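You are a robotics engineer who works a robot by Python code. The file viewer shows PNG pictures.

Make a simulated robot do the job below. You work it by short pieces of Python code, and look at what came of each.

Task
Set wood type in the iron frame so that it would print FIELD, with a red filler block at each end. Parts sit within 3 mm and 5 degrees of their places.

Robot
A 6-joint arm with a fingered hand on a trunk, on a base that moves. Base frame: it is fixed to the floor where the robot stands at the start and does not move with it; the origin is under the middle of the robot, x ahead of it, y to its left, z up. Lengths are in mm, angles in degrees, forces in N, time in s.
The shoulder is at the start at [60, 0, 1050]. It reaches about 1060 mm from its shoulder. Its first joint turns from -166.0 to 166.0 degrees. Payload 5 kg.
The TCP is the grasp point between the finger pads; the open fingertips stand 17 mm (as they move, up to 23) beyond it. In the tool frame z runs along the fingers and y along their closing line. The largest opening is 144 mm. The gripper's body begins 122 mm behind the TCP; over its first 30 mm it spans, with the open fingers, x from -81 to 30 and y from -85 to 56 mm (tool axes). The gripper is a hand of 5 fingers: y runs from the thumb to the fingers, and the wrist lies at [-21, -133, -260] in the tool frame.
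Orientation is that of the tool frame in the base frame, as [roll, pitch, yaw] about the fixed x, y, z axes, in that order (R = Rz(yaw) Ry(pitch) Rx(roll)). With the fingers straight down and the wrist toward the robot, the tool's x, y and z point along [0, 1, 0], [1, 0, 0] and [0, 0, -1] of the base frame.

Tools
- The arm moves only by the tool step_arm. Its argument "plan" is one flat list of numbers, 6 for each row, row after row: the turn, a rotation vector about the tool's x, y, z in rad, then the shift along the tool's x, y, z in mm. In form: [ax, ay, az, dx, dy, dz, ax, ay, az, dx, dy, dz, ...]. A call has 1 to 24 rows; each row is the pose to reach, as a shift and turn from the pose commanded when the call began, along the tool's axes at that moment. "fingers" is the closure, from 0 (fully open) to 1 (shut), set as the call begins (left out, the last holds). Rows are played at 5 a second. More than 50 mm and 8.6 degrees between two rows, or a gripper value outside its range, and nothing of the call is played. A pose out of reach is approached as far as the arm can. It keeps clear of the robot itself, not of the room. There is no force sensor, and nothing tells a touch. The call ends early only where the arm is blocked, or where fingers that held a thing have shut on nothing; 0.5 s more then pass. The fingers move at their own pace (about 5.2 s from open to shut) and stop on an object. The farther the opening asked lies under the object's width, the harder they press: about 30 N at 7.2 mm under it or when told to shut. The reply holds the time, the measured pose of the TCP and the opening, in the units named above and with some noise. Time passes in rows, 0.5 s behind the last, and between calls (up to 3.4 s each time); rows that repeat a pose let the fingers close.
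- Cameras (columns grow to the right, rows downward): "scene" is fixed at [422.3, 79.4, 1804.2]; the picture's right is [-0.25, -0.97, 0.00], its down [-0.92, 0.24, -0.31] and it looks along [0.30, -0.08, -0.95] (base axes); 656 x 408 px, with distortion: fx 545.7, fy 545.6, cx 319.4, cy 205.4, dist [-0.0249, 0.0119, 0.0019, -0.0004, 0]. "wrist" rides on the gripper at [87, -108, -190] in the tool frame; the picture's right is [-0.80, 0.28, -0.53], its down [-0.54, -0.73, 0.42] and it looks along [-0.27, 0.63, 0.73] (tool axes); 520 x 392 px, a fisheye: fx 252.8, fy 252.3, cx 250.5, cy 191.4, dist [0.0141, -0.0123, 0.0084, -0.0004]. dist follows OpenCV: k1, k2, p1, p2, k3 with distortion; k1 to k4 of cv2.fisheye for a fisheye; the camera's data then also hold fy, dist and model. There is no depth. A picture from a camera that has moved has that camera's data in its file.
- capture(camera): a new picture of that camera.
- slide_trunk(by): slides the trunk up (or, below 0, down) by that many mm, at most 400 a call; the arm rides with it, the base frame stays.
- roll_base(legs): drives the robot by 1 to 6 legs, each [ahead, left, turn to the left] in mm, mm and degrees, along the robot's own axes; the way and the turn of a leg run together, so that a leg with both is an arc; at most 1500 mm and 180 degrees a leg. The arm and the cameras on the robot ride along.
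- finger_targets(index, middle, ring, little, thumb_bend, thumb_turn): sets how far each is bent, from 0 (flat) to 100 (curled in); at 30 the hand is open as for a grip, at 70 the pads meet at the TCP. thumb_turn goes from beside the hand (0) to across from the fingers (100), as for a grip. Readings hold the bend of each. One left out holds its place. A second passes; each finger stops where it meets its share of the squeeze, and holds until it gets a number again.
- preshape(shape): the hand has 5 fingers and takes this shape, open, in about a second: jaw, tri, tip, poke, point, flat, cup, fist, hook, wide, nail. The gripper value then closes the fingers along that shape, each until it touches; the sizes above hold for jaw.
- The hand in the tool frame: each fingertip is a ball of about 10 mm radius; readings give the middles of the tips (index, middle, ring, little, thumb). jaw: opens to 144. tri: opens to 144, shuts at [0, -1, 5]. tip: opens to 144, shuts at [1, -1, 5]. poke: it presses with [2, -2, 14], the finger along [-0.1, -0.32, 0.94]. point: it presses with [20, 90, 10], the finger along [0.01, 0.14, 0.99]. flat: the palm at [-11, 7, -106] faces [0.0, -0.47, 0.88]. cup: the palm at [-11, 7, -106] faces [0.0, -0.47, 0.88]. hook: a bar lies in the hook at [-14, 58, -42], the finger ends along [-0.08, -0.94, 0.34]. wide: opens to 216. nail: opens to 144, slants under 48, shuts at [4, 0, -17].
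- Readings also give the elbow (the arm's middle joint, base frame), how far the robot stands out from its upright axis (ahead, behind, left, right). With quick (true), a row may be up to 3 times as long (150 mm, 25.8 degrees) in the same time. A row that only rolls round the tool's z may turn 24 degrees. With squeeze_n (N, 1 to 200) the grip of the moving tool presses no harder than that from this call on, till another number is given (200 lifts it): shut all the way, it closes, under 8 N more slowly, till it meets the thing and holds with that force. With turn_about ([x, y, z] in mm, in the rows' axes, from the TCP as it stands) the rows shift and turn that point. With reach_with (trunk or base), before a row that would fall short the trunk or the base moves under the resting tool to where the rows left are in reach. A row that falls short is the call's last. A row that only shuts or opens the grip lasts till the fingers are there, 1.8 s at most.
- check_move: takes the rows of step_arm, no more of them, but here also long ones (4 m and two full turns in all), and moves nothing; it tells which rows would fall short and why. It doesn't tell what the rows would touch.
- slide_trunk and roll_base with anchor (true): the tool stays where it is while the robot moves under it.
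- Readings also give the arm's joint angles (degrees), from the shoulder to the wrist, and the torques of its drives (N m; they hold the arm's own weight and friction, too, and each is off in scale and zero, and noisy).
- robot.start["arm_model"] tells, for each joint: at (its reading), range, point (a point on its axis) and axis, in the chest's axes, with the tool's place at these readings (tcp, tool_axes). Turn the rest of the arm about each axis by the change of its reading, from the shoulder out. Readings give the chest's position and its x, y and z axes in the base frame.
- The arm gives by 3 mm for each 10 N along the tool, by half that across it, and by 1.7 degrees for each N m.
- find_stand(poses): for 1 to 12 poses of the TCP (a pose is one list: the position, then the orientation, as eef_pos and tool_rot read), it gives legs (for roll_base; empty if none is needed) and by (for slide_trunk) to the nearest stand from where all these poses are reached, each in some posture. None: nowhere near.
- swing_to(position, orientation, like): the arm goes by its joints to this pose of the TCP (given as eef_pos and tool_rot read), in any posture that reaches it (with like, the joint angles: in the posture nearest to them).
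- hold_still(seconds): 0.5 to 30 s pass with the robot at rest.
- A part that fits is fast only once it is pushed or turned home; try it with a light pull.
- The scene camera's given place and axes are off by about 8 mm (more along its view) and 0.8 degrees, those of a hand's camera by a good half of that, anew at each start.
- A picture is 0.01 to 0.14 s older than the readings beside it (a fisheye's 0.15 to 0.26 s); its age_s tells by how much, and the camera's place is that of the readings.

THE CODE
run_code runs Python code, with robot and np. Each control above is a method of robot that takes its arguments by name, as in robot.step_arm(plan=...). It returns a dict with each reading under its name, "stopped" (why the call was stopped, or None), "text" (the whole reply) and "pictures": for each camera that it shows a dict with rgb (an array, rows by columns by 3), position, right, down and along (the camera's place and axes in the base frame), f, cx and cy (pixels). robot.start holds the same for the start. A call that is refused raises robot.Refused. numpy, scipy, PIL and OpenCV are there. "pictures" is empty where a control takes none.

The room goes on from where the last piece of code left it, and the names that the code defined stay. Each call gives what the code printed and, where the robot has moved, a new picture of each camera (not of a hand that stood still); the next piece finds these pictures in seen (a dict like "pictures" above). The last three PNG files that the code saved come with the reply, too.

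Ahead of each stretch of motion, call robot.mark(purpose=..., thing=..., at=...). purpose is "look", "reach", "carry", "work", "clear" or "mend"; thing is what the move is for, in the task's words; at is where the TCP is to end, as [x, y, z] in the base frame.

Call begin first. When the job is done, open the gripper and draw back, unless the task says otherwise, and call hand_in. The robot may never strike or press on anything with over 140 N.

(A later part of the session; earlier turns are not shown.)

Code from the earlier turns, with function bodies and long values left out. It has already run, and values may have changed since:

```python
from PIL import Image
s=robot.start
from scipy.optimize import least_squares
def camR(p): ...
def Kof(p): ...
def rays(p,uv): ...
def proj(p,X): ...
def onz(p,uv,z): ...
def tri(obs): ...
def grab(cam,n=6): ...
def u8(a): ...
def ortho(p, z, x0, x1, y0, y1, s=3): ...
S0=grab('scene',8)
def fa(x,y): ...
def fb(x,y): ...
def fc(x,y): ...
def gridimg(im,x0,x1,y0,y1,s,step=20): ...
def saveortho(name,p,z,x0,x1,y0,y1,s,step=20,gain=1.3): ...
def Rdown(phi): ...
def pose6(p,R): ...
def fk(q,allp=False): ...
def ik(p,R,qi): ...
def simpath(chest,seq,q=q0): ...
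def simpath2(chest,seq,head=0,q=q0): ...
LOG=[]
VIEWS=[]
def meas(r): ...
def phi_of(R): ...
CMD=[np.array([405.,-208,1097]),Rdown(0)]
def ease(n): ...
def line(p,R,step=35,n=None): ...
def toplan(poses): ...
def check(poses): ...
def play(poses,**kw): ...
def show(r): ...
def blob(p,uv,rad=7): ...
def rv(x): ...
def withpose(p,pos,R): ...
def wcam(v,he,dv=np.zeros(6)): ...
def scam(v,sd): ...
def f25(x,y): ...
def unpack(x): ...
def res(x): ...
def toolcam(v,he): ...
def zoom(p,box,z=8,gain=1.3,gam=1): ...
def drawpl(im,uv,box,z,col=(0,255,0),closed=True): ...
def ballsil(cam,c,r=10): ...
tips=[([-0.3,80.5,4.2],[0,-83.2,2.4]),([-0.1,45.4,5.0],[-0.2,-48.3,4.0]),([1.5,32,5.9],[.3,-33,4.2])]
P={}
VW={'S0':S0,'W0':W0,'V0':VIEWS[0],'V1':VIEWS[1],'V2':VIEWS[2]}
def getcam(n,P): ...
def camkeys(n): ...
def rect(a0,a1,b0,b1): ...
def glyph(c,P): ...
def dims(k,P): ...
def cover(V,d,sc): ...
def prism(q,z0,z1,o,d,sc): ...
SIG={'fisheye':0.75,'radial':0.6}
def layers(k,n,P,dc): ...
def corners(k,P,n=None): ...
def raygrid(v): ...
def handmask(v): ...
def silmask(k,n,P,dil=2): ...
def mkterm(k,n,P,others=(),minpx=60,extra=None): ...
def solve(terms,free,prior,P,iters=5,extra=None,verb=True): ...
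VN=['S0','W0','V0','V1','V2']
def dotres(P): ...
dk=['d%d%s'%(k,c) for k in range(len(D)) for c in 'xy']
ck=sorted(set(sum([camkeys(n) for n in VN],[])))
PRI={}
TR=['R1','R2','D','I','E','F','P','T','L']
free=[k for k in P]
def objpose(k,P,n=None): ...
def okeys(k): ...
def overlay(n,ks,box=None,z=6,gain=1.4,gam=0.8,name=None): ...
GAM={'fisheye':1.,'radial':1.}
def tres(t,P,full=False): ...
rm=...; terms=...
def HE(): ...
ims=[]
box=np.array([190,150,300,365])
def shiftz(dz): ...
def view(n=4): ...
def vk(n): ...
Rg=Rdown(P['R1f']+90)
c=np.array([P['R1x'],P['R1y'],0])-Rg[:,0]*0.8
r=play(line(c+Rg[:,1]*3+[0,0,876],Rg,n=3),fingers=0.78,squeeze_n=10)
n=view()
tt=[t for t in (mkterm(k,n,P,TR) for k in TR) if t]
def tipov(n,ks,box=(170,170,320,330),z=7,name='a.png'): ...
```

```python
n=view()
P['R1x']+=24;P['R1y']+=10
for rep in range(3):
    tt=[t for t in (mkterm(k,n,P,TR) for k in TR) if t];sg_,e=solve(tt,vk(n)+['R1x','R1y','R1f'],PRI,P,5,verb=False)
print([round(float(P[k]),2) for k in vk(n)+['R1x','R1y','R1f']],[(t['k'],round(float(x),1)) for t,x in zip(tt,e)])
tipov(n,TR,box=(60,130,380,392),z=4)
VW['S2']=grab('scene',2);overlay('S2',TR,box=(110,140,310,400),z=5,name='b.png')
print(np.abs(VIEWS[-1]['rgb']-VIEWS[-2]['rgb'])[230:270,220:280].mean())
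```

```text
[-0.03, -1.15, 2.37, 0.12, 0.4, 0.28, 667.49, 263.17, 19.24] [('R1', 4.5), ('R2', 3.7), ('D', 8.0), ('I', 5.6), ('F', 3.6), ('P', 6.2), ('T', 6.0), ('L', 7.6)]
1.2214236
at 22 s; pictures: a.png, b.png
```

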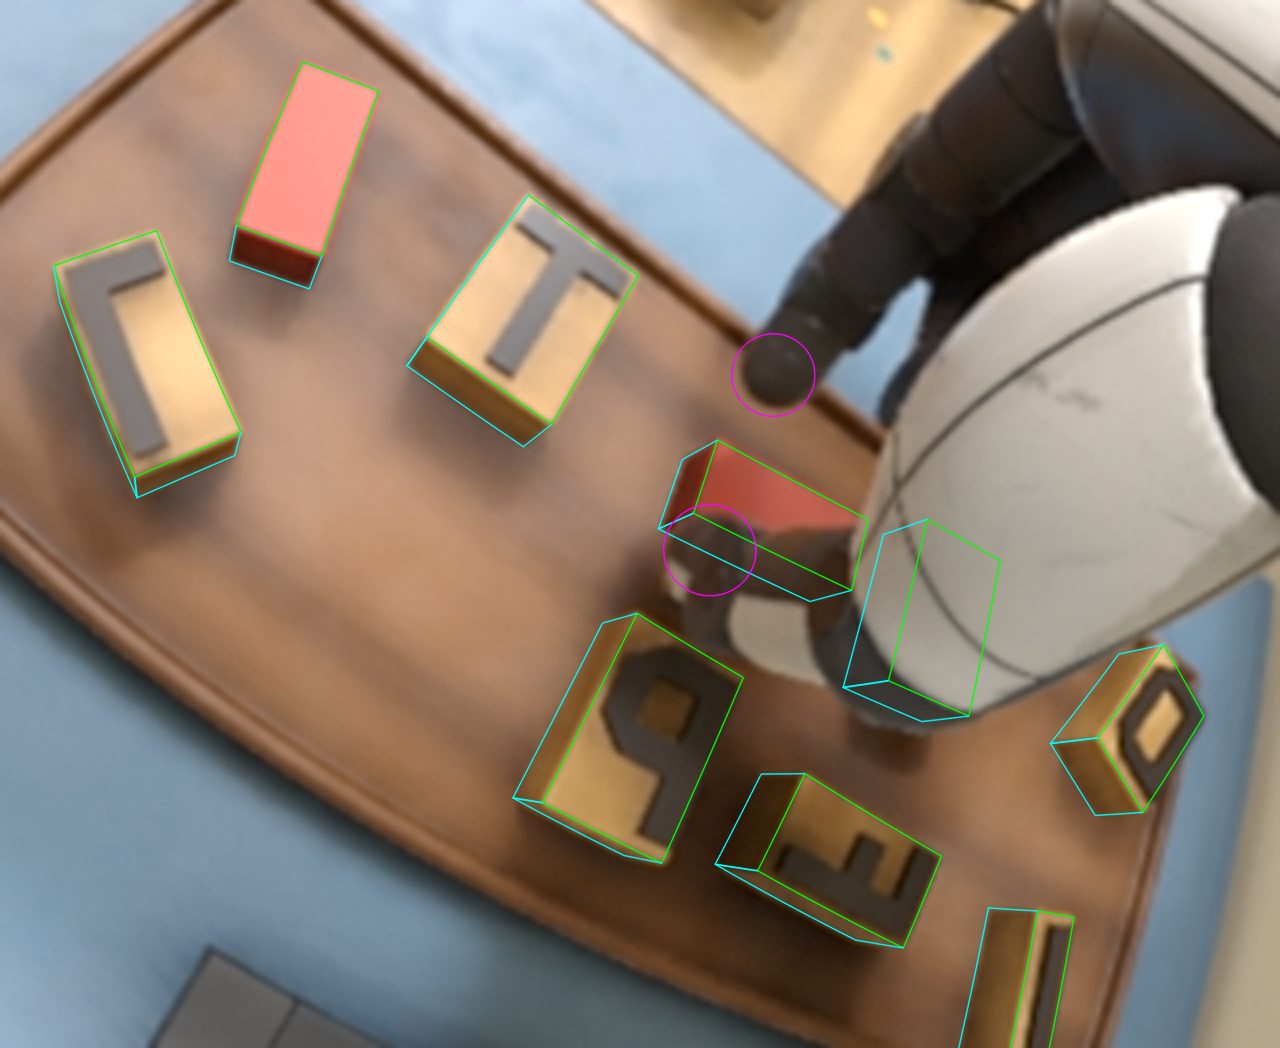

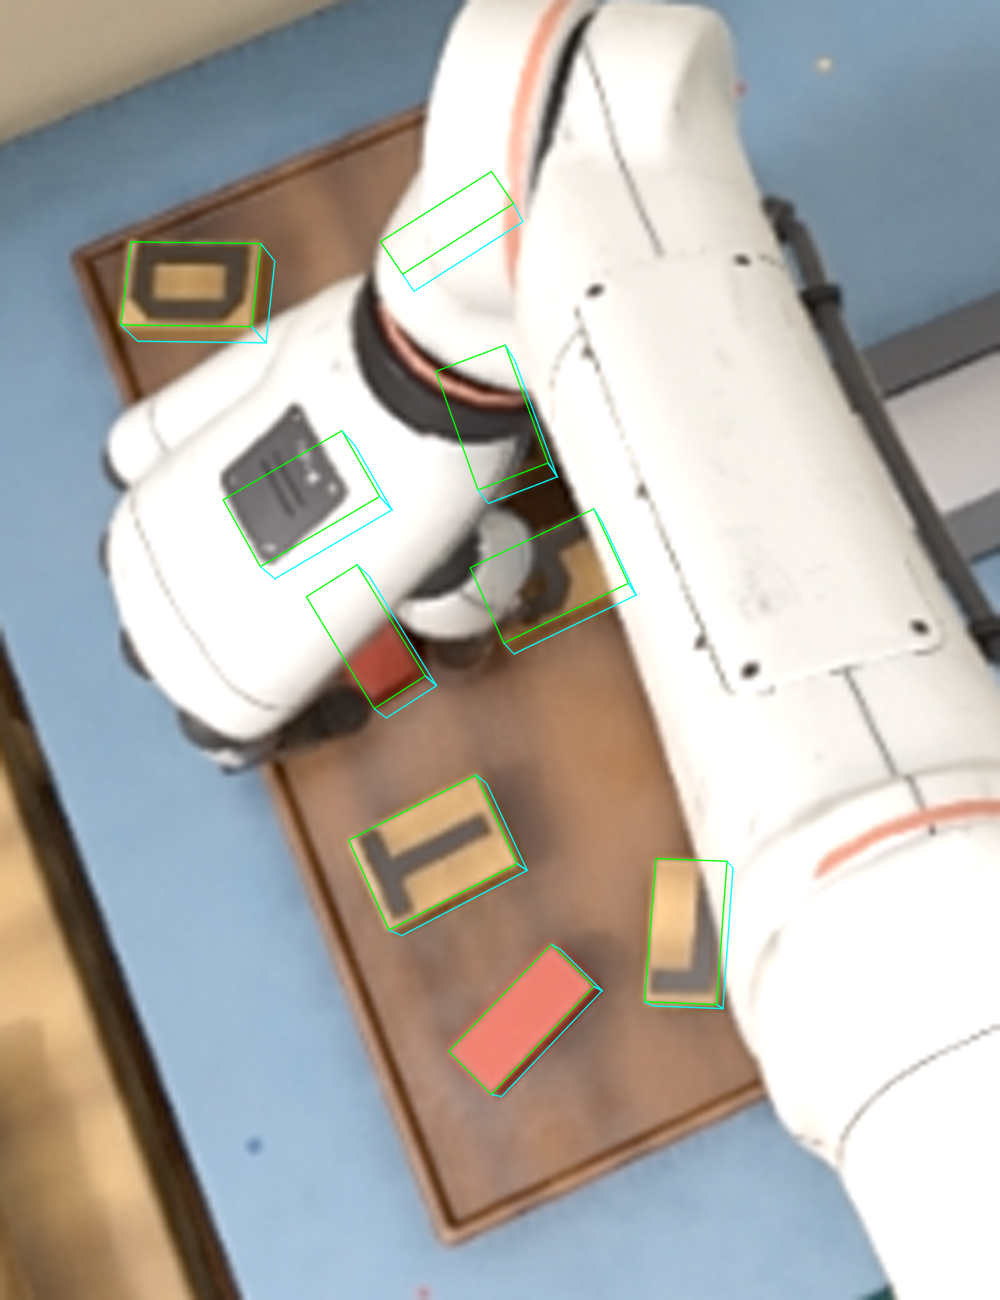

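```python
def settle(poses):
    # slow the very end of a move so that the late wrist picture shows the final pose
    a=poses[-2] if len(poses)>1 else CMD;b=poses[-1]
    d=max(np.linalg.norm(b[0]-a[0]),1e-6);f=min(0.2,0.3/d)
    return poses[:-1]+[(b[0]+(a[0]-b[0])*f,b[1]),b]
Rg=Rdown(P['R1f']+90);c=np.array([P['R1x'],P['R1y'],0])
robot.mark(purpose='reach',thing='red filler block',at=[c[0],c[1],854.5])
p0=CMD[0].copy();p1=c+[0,0,866]
r=play(settle([(np.r_[(p0+(p1-p0)*.35)[:2],876],Rdown(108)),(np.r_[(p0+(p1-p0)*.85)[:2],873],Rg),(p1,Rg)]));show(r);n=view()
for rep in range(2):
    tt=[t for t in (mkterm(k,n,P,TR) for k in TR) if t];sg_,e=solve(tt,vk(n)+['R1x','R1y','R1f'],PRI,P,5,verb=False)
print([round(float(P[k]),2) for k in vk(n)+['R1x','R1y','R1f']],[(t['k'],round(float(x),1)) for t,x in zip(tt,e)])
tipov(n,['R1','P','T'])
```

```text
t 23.2 pos [667.7, 263.6, 865.6] rot [179.9, 0.0, -160.7] meas-cmd [ 0.2  0.4 -0.4] [0.09 0.03 0.06] open 31.2 
 tips [2.3, 26.3, 6.0] [0.0, -26.5, 3.6] bend [60.0, 93.0, 95.0, 96.0, 61.0, 100.0] 
 q [-10.7, 24.1, 0.0, 94.5, 13.8, 85.9, -139.3] tau [1.05, -29.5, -0.63, -9.45, 1.57, 1.97, 0.06] chest [121.9, 38.9, 979.9]
[-1.29, -0.8, 1.12, 0.25, 0.18, 0.26, 665.49, 263.23, 22.35] [('R1', 14.8), ('R2', 3.7), ('D', 7.9), ('I', 3.8), ('F', 5.3), ('P', 7.4), ('T', 6.2), ('L', 7.1)]
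at 23 s; pictures: scene, wrist, a.png
```

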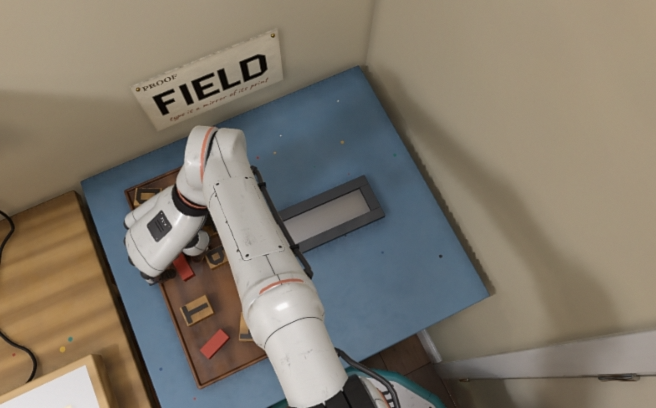

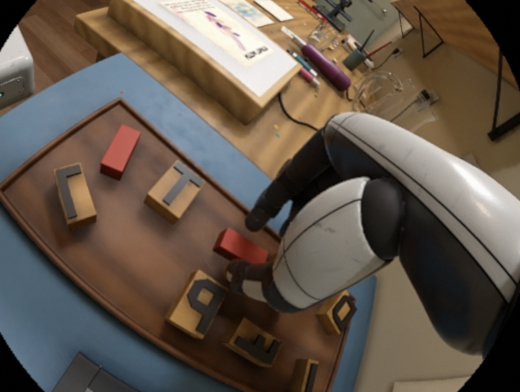

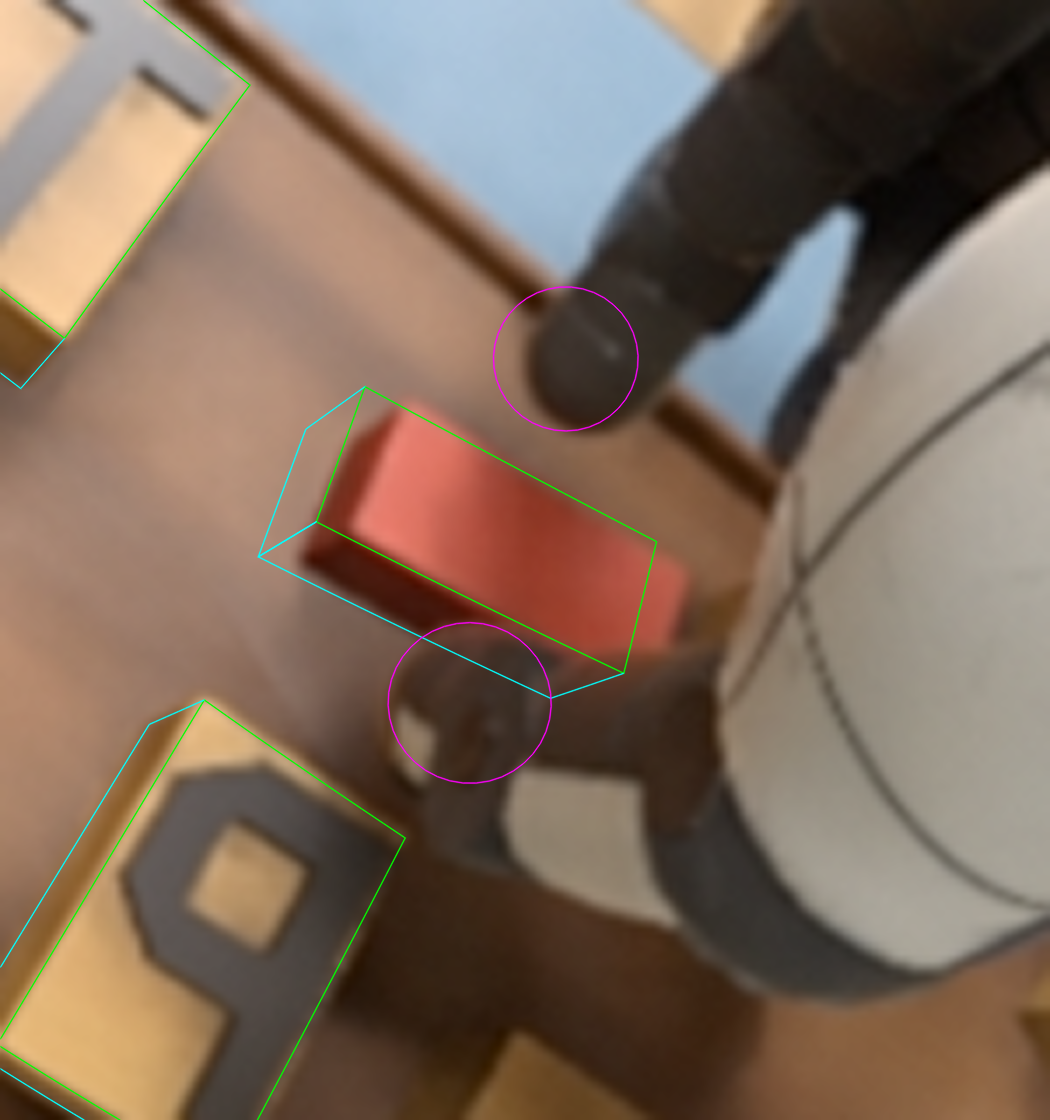

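```python
P.update(R1x=671.5,R1y=265.5,R1f=19.)
for rep in range(3):
    tt=[t for t in (mkterm(k,n,P,TR) for k in TR) if t];sg_,e=solve(tt,vk(n)+['R1x','R1y','R1f'],PRI,P,5,verb=False)
print([round(float(P[k]),2) for k in vk(n)+['R1x','R1y','R1f']],[(t['k'],round(float(x),1)) for t,x in zip(tt,e)])
tipov(n,['R1','P','T','E'])
r2=robot.capture(camera='wrist');print(r2['text'],r2['pictures']['wrist']['age_s'],np.abs(r2['pictures']['wrist']['rgb']-VW[n]['rgb'])[220:270,205:280].mean())
VW['S2']=grab('scene',2);overlay('S2',TR,box=(150,220,260,330),z=9,name='b.png');print(VW['S2']['age_s'])
```

```text
[-1.29, -0.8, 1.12, 0.26, 0.18, 0.26, 670.84, 264.95, 18.71] [('R1', 6.9), ('R2', 3.7), ('D', 7.9), ('I', 3.8), ('F', 5.3), ('P', 7.4), ('T', 6.2), ('L', 7.1)]
taken 0.243 5.164311
0.021
at 23 s; pictures: a.png, b.png
```

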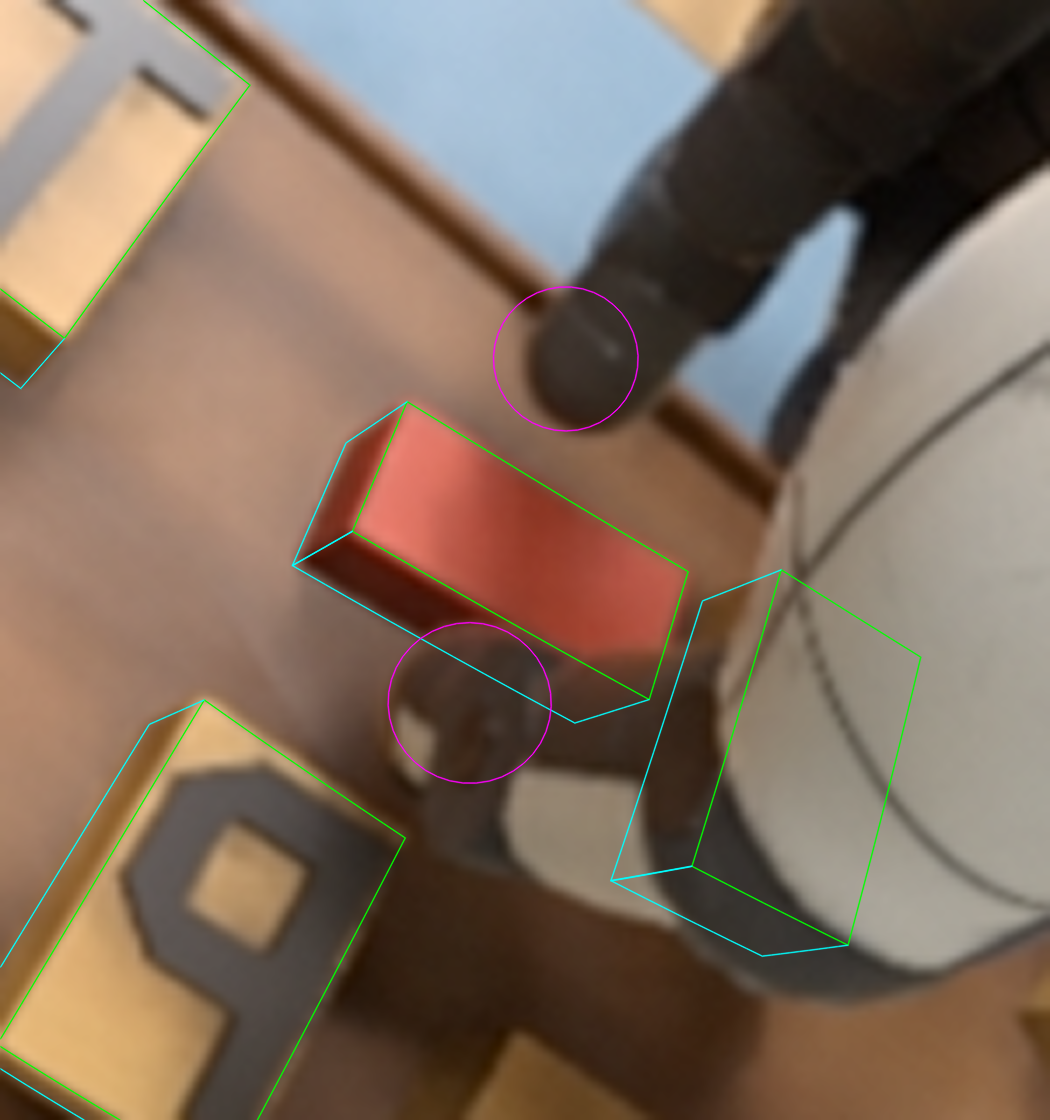

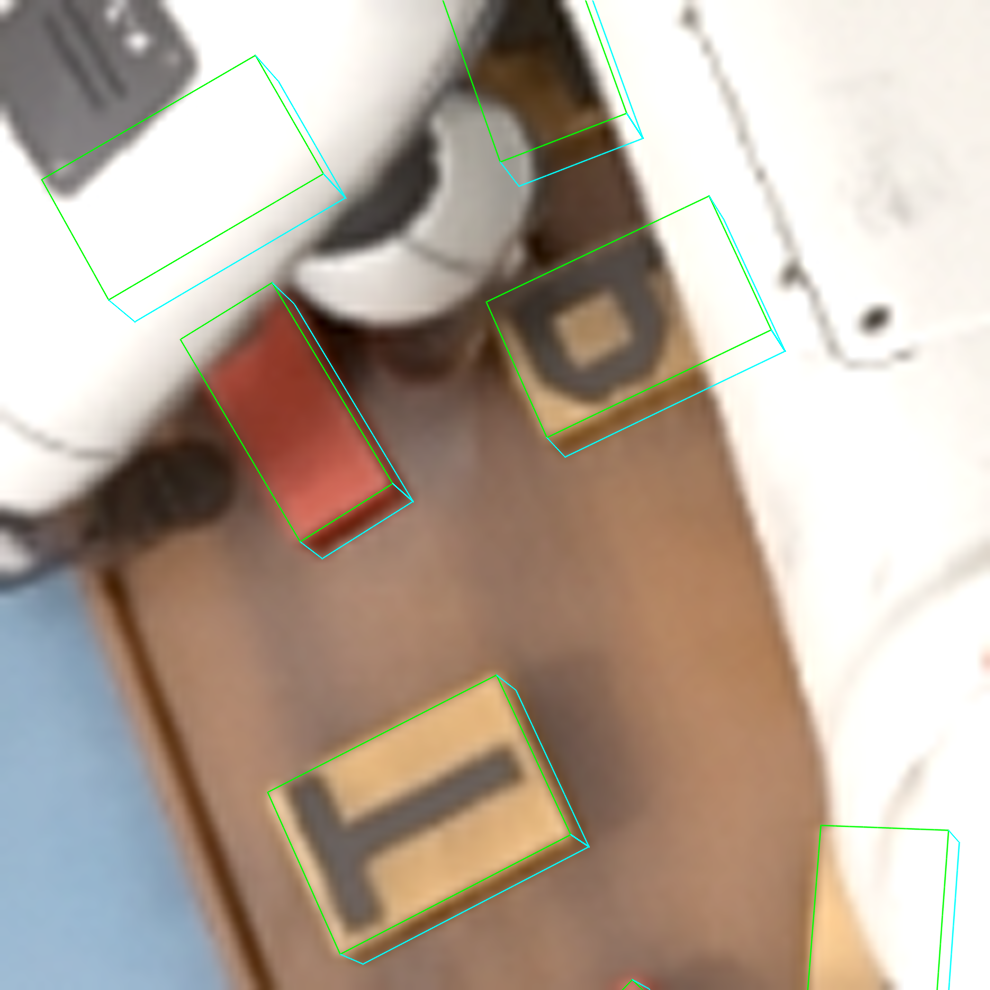

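```python
def off(n): return np.array([P[k] for k in vk(n)])
o_=off(n)
Rg=Rdown(P['R1f']+90-o_[5]);c=np.array([P['R1x'],P['R1y'],854.3])-o_[:3]-Rg[:,0]*0.4
robot.mark(purpose='reach',thing='red filler block',at=list(c))
r=play(settle([(c+[0,0,6],Rg),(c,Rg)]));show(r)
r=play([(c,Rg)],fingers=1.0,squeeze_n=10);show(r);n=view()
for rep in range(2):
    tt=[t for t in (mkterm(k,n,P,TR) for k in TR) if t];sg_,e=solve(tt,vk(n)+['R1x','R1y','R1f'],PRI,P,5,verb=False)
print([round(float(P[k]),2) for k in vk(n)+['R1x','R1y','R1f']],[(t['k'],round(float(x),1)) for t,x in zip(tt,e)])
tipov(n,['R1','P','T'])
```

```text
t 24.1 pos [671.4, 266.9, 852.5] rot [180.0, -0.2, -161.5] meas-cmd [-1.1  1.  -0.7] [-0.06  0.19  0.04] open 31.2 
 tips [2.3, 26.3, 6.0] [0.0, -26.5, 3.6] bend [60.0, 93.0, 95.0, 96.0, 61.0, 100.0] 
 q [-10.9, 25.4, 0.0, 94.4, 15.0, 84.0, -138.6] tau [1.47, -29.11, -0.29, -9.33, 1.59, 1.85, 0.12] chest [121.8, 38.9, 979.9]
t 25.6 pos [671.8, 266.1, 854.7] rot [-179.9, 0.1, -161.4] meas-cmd [-0.7  0.2  1.5] [-0.06 -0.13  0.14] open 13.8 
 tips [2.5, 12.4, 5.4] [0.2, -15.1, 3.6] bend [70.0, 97.0, 99.0, 100.0, 66.0, 100.0] 
 q [-10.9, 25.2, 0.0, 94.2, 14.8, 84.2, -138.4] tau [1.21, -25.59, -0.66, -7.88, 0.85, 1.3, 0.08] chest [121.6, 38.8, 980.0]
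[-0.77, -0.79, 2.63, 0.19, 0.06, 0.15, 672.01, 263.95, 19.82] [('R1', 15.3), ('R2', 4.4), ('D', 8.2), ('I', 4.4), ('F', 5.7), ('P', 7.7), ('T', 6.9), ('L', 7.6)]
at 26 s; pictures: scene, wrist, a.png
```

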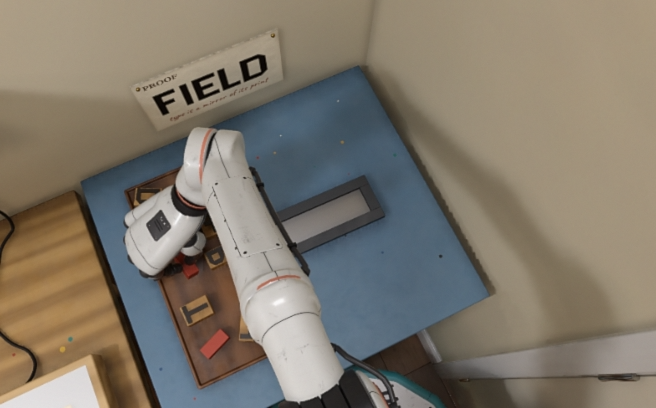

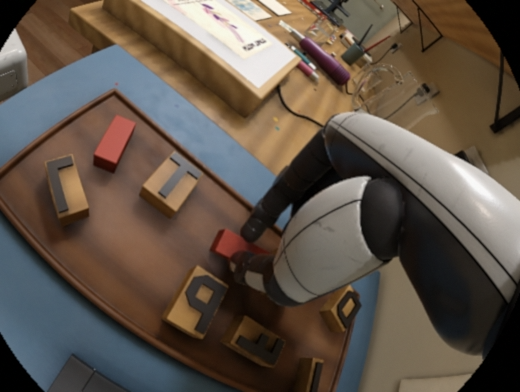

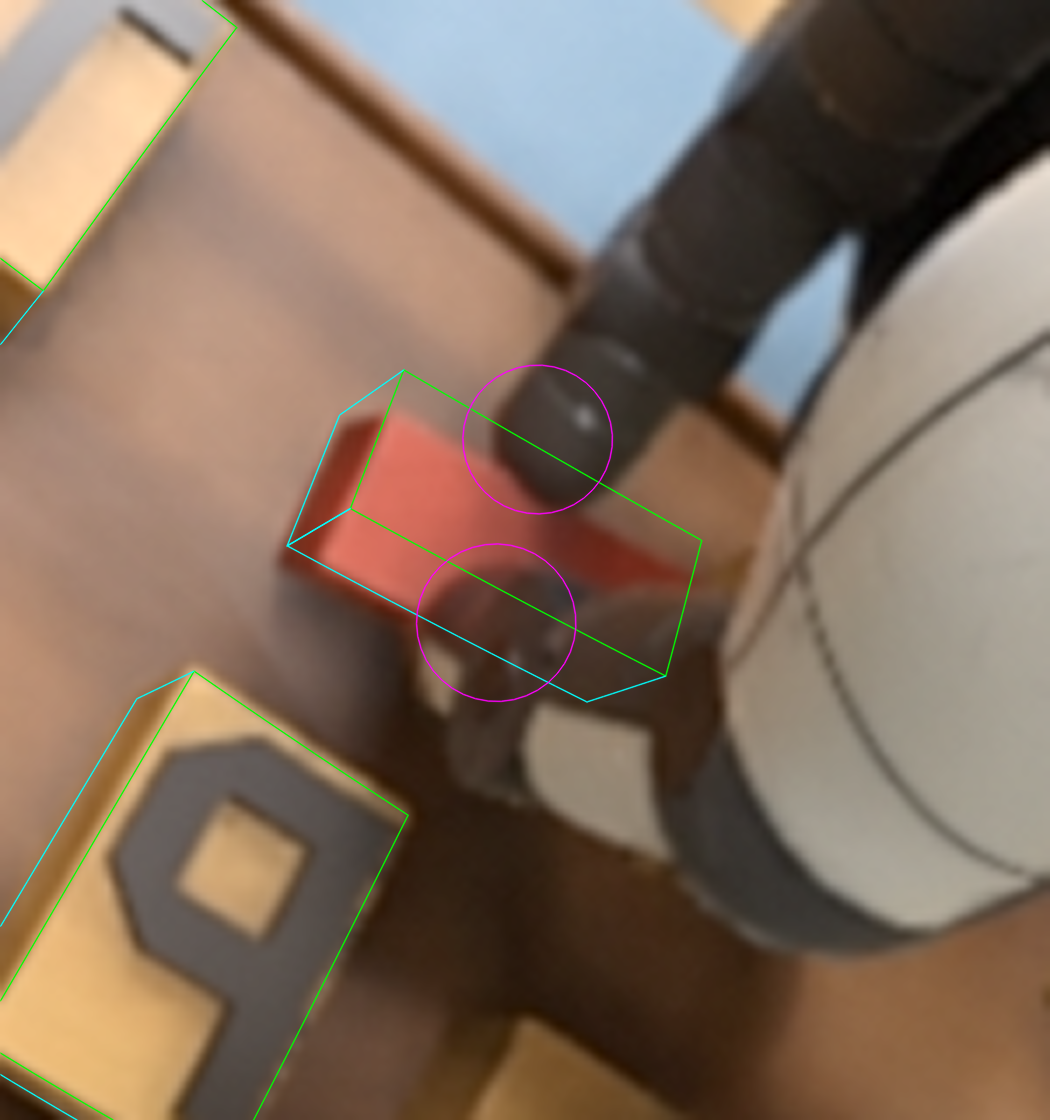

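```python
def fitpts(k,n,pts,keys,pri=None):
    # pts: {corner index: pixel}
    x0=np.array([P.get(q,0.) for q in keys])
    def f(x):
        Q=dict(P);Q.update(zip(keys,x));uv=proj(getcam(n,Q),corners(k,Q,n))
        return np.r_[np.ravel([uv[i]-p for i,p in pts.items()])/0.3,(x-x0)/(pri if pri is not None else 20)]
    o=least_squares(f,x0);P.update(zip(keys,o.x));return o
print(((proj(getcam(n,P),corners('R1',P))-[170,170])*7).round())
g=lambda x,y:np.array([170+(x+.5)/7-.5,170+(y+.5)/7-.5])
ks=['R1'+c for c in 'xyfzpq']
o=fitpts('R1',n,{0:g(320,556),3:g(391,408),4:g(278,560),7:g(343,430)},ks,np.array([10,10,5,3,20,2]));print(o.x.round(1),o.fun.round(1))
for rep in range(3):
    tt=[mkterm('R1',n,P,TR)];sg_,e=solve(tt,ks,{'R1q':(0,1)},P,5,verb=False)
print([round(float(P[k]),2) for k in ks],e,sg_,corners('R1',P)[4:,2]-P['ztray'])
tipov(n,['R1','P','T'])
VW['S2']=grab('scene',2);overlay('S2',TR,box=(160,235,230,300),z=14,name='b.png');
```

```text
[[347. 505.]
 [662. 673.]
 [698. 537.]
 [400. 366.]
 [284. 542.]
 [583. 698.]
 [621. 570.]
 [336. 412.]]
[674.4 258.8  18.9  -2.4  12.9  -1.8] [ 0.2 -0.6  0.1  0.6 -0.5  1.2  0.2 -1.2  0.2 -0.5 -0.2 -0.8  0.6 -0.9]
[673.49, 254.6, 19.76, 4.34, 14.58, -0.25] [np.float64(7.916612996479092)] {'R1x': np.float64(0.28810816914081216), 'R1y': np.float64(1.1034740589170924), 'R1f': np.float64(0.7572448543363436), 'R1z': np.float64(1.9426097482193099), 'R1p': np.float64(1.2187519256663844), 'R1q': np.float64(0.6715635640389073)} [2.21983781 2.43320383 7.68728585 7.47391984]
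at 26 s; pictures: a.png, b.png
```

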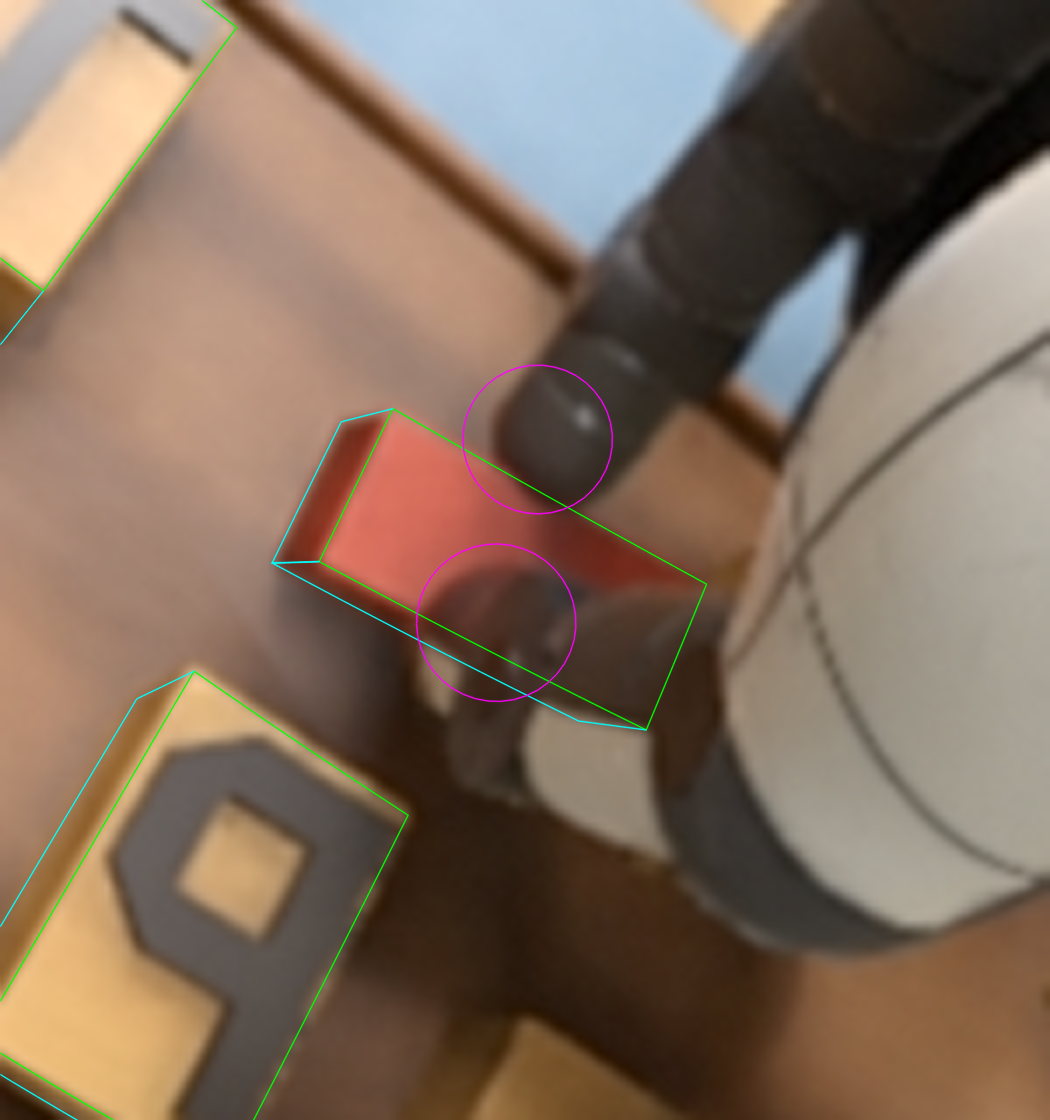

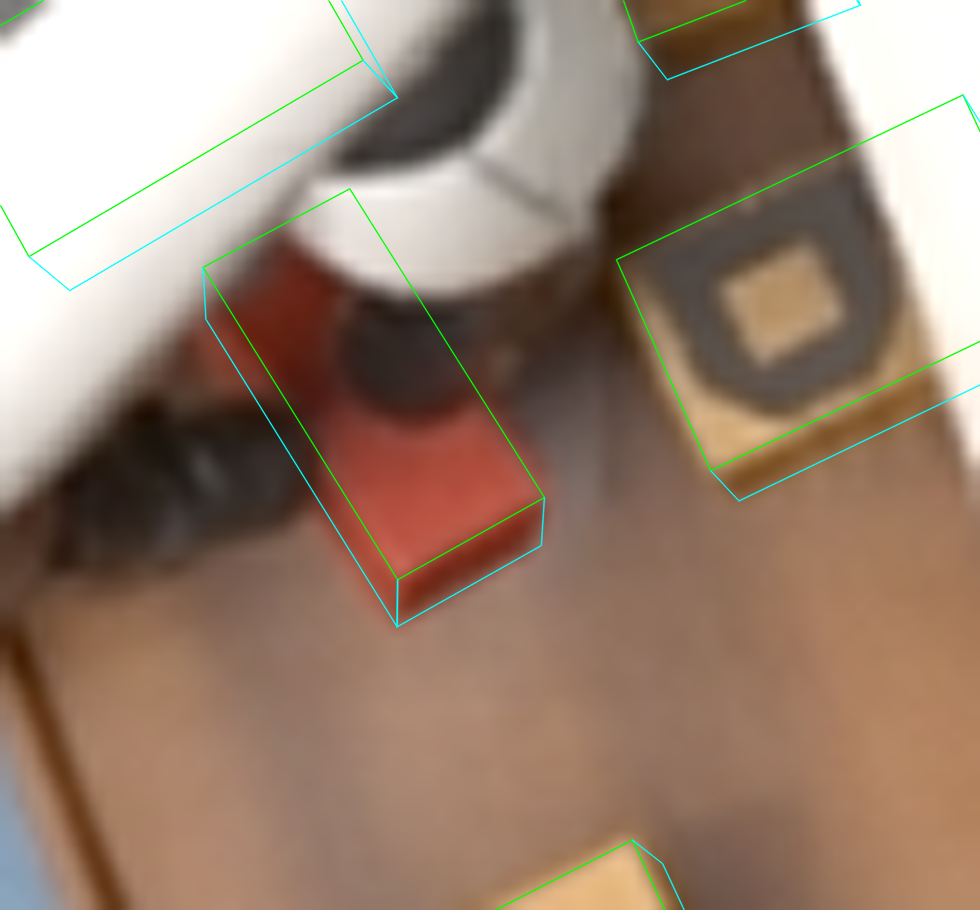

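```python
gs=lambda x,y:np.array([160+(x+.5)/14-.5,235+(y+.5)/14-.5])
cw=getcam(n,P);cs=getcam('S2',P)
def toolpose(n):
    p,R=VW[n]['cmd'];d=off(n);return p+d[:3],rv(d[3:])@R
tp,tR=toolpose(n)
for nm,a,b in(('thumb',g(495,640),gs(415,345)),('index',g(556,445),gs(265,465)),('c0',g(320,556),gs(545,492)),('c3',g(391,408),gs(398,578)),('c4',g(278,560),gs(530,548))):
    X,e=tri([(cw,a),(cs,b)]);print(nm,X.round(1),(tR.T@(X-tp)).round(1),e)
box=np.array((160,235,230,300));im=zoom(cs,box,14,2.2,0.6)
for t in VW[n]['tips']: drawpl(im,ballsil(cs,tp+tR@np.array(t)),box,14,(255,0,255))
Image.fromarray(im).save('a.png')
w8=grab('wrist',12)
ims=[zoom(v,b,9,2.0,0.65) for v,b in((w8,(215,205,305,315)),(VIEWS[1],(205,240,295,350)))]
Image.fromarray(np.hstack(ims)).save('b.png')
box=np.array((480,230,656,408));im=zoom(S0,box,6,1.5,0.7)
p_,R_=meas(s)
for t in s['fingertips']: drawpl(im,ballsil(getcam('S0',P),p_+R_@np.array(t)),box,6,(255,0,255))
Image.fromarray(im).save('c.png')
```

```text
thumb [678.6 249.9 850.4] [ -1.6 -16.6   5.3] [array([0.3, 0.2]), array([0. , 0.2])]
index [665.3 269.  862.5] [ 4.8  5.8 -6.6] [array([0.1, 0. ]), array([0., 0.])]
c0 [653.6 236.1 858.5] [ 26.5 -21.7  -2.8] [array([0.3, 0.2]), array([0.1, 0.2])]
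c3 [647.1 255.7 861. ] [26.3 -1.  -5.2] [array([0.1, 0.1]), array([0. , 0.1])]
c4 [653.  243.2 835.4] [ 24.8 -14.8  20.4] [array([-0.1, -0. ]), array([-0. , -0.1])]
at 26 s; pictures: a.png, b.png, c.png
```

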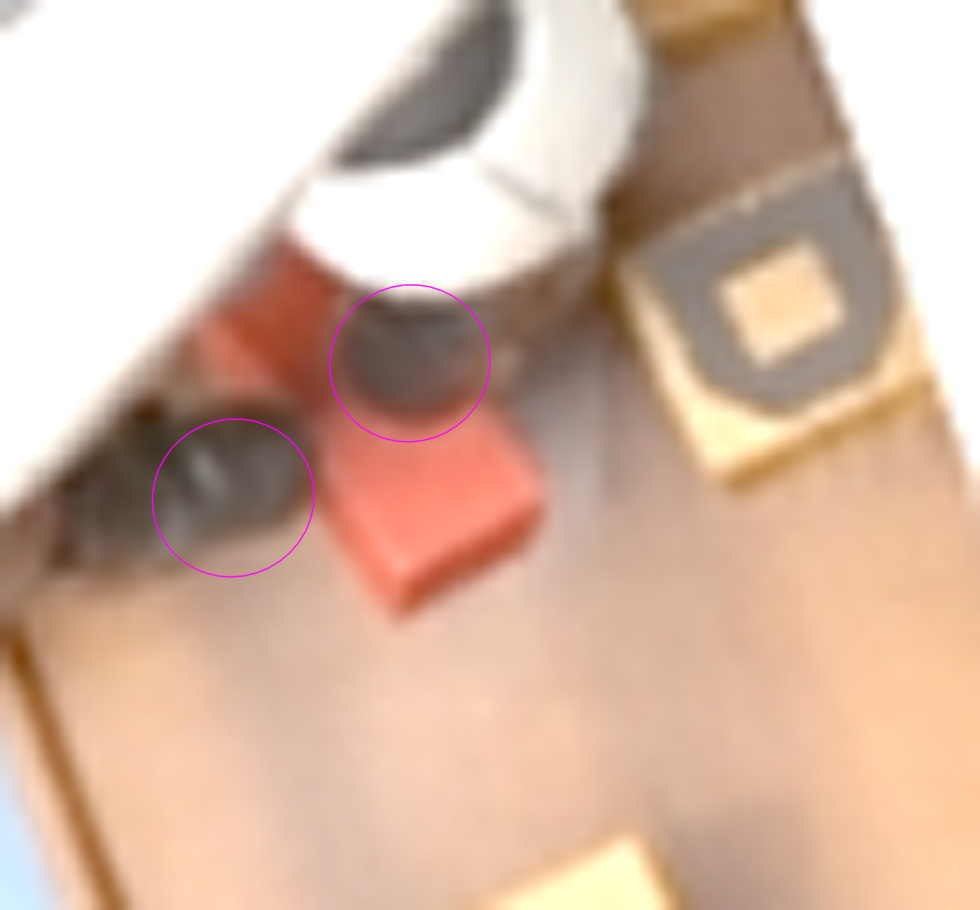

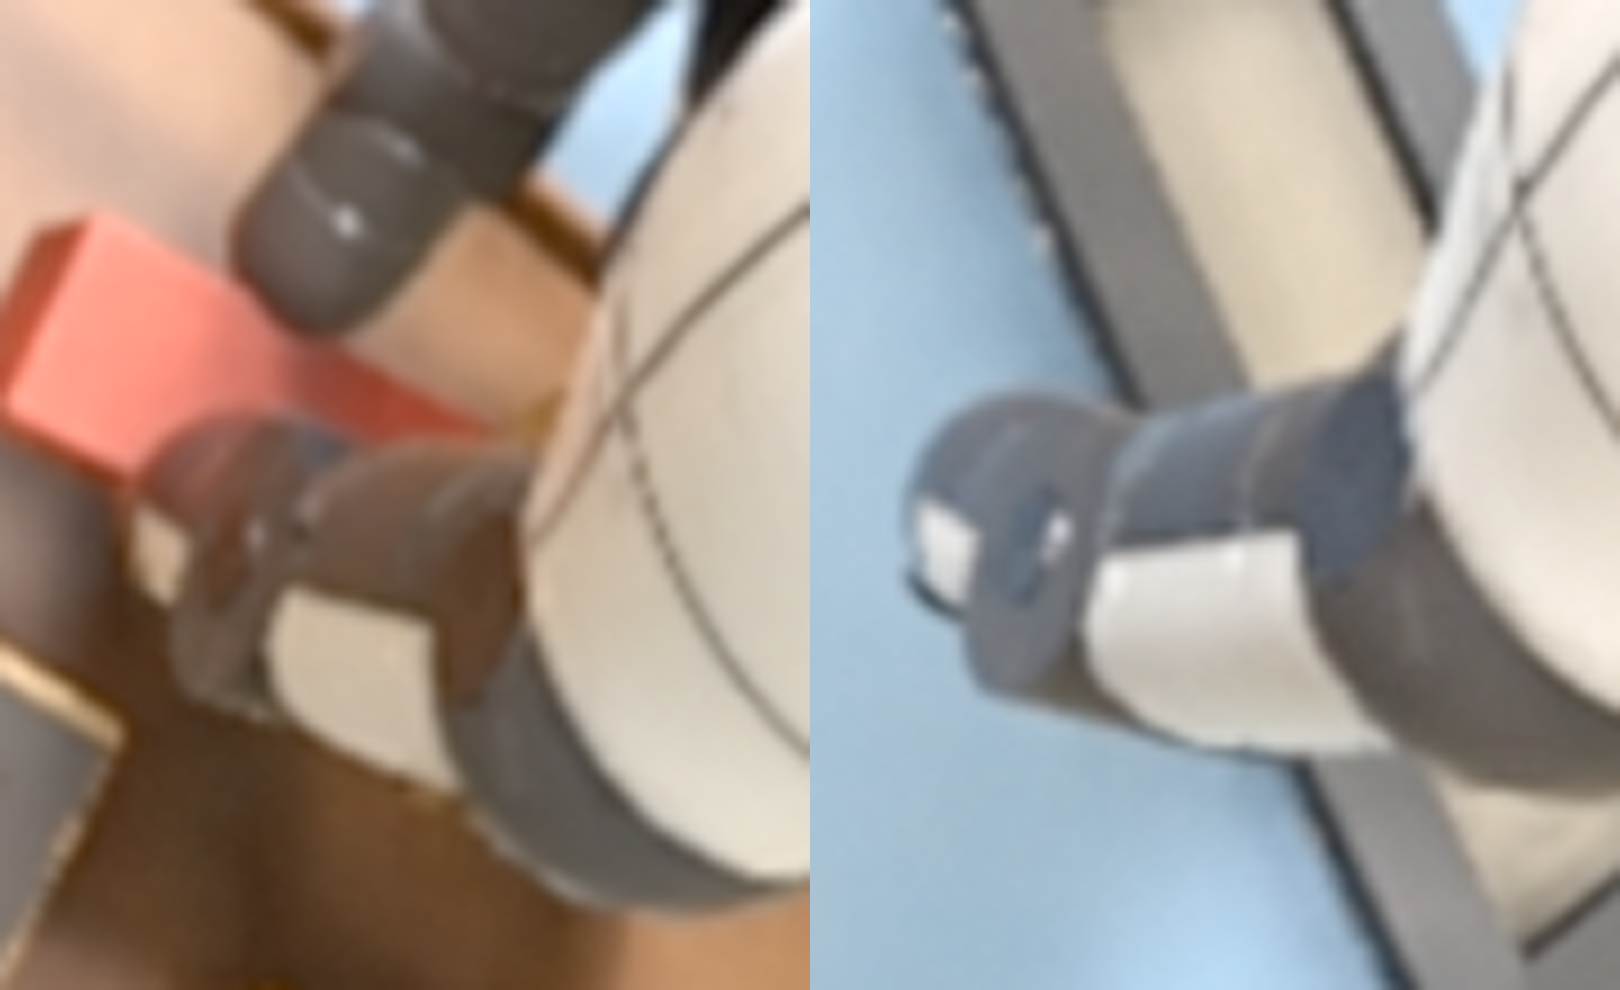

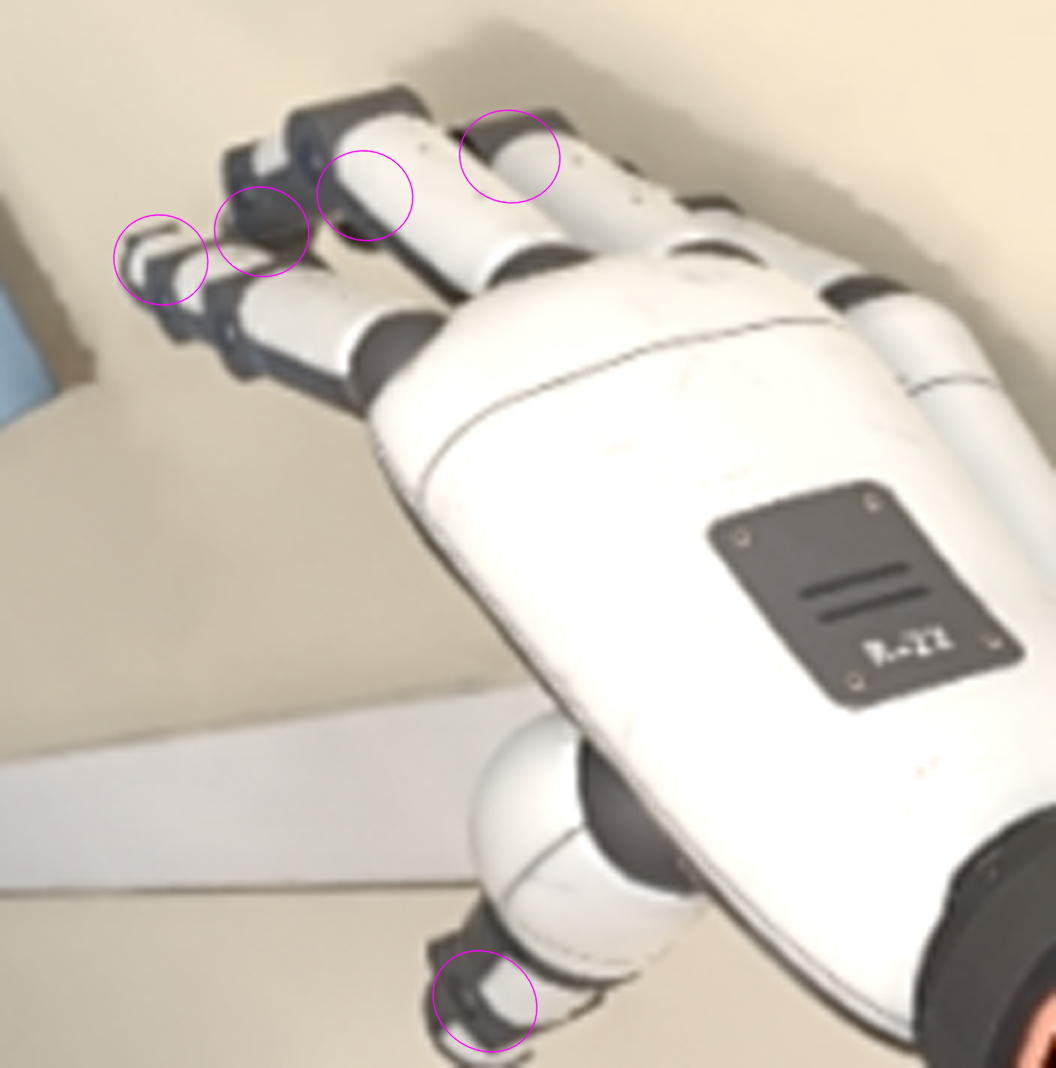

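```python
robot.mark(purpose='mend',thing='red filler block',at=list(CMD[0]))
r=play([(CMD[0],CMD[1])],fingers=0.77);show(r);n=view()
for k in('R1z','R1p','R1q'):P.pop(k)
P.update(R1x=672.5,R1y=260.5,R1f=19.)
for rep in range(3):
    tt=[t for t in (mkterm(k,n,P,TR) for k in TR) if t];sg_,e=solve(tt,vk(n)+['R1x','R1y','R1f'],PRI,P,5,verb=False)
print([round(float(P[k]),2) for k in vk(n)+['R1x','R1y','R1f']],[(t['k'],round(float(x),1)) for t,x in zip(tt,e)])
tipov(n,['R1','P','T'])
```

```text
t 26.9 pos [671.3, 266.4, 854.0] rot [180.0, -0.1, -161.5] meas-cmd [-1.2  0.5  0.8] [-0.03  0.09  0.04] open 33.5 
 tips [0.4, 26.0, 5.7] [1.5, -28.7, 3.5] bend [60.0, 93.0, 95.0, 96.0, 60.0, 100.0] 
 q [-10.9, 25.4, 0.0, 94.4, 15.0, 84.0, -138.6] tau [1.63, -28.89, -0.52, -9.12, 1.57, 1.95, 0.06] chest [121.9, 38.9, 979.9]
[-1.5, -0.31, 0.43, 0.21, 0.22, 0.21, 671.01, 262.47, 21.93] [('R1', 5.8), ('R2', 4.3), ('D', 7.9), ('I', 4.0), ('F', 5.3), ('P', 16.9), ('T', 6.9), ('L', 7.7)]
at 27 s; pictures: scene, wrist, a.png
```

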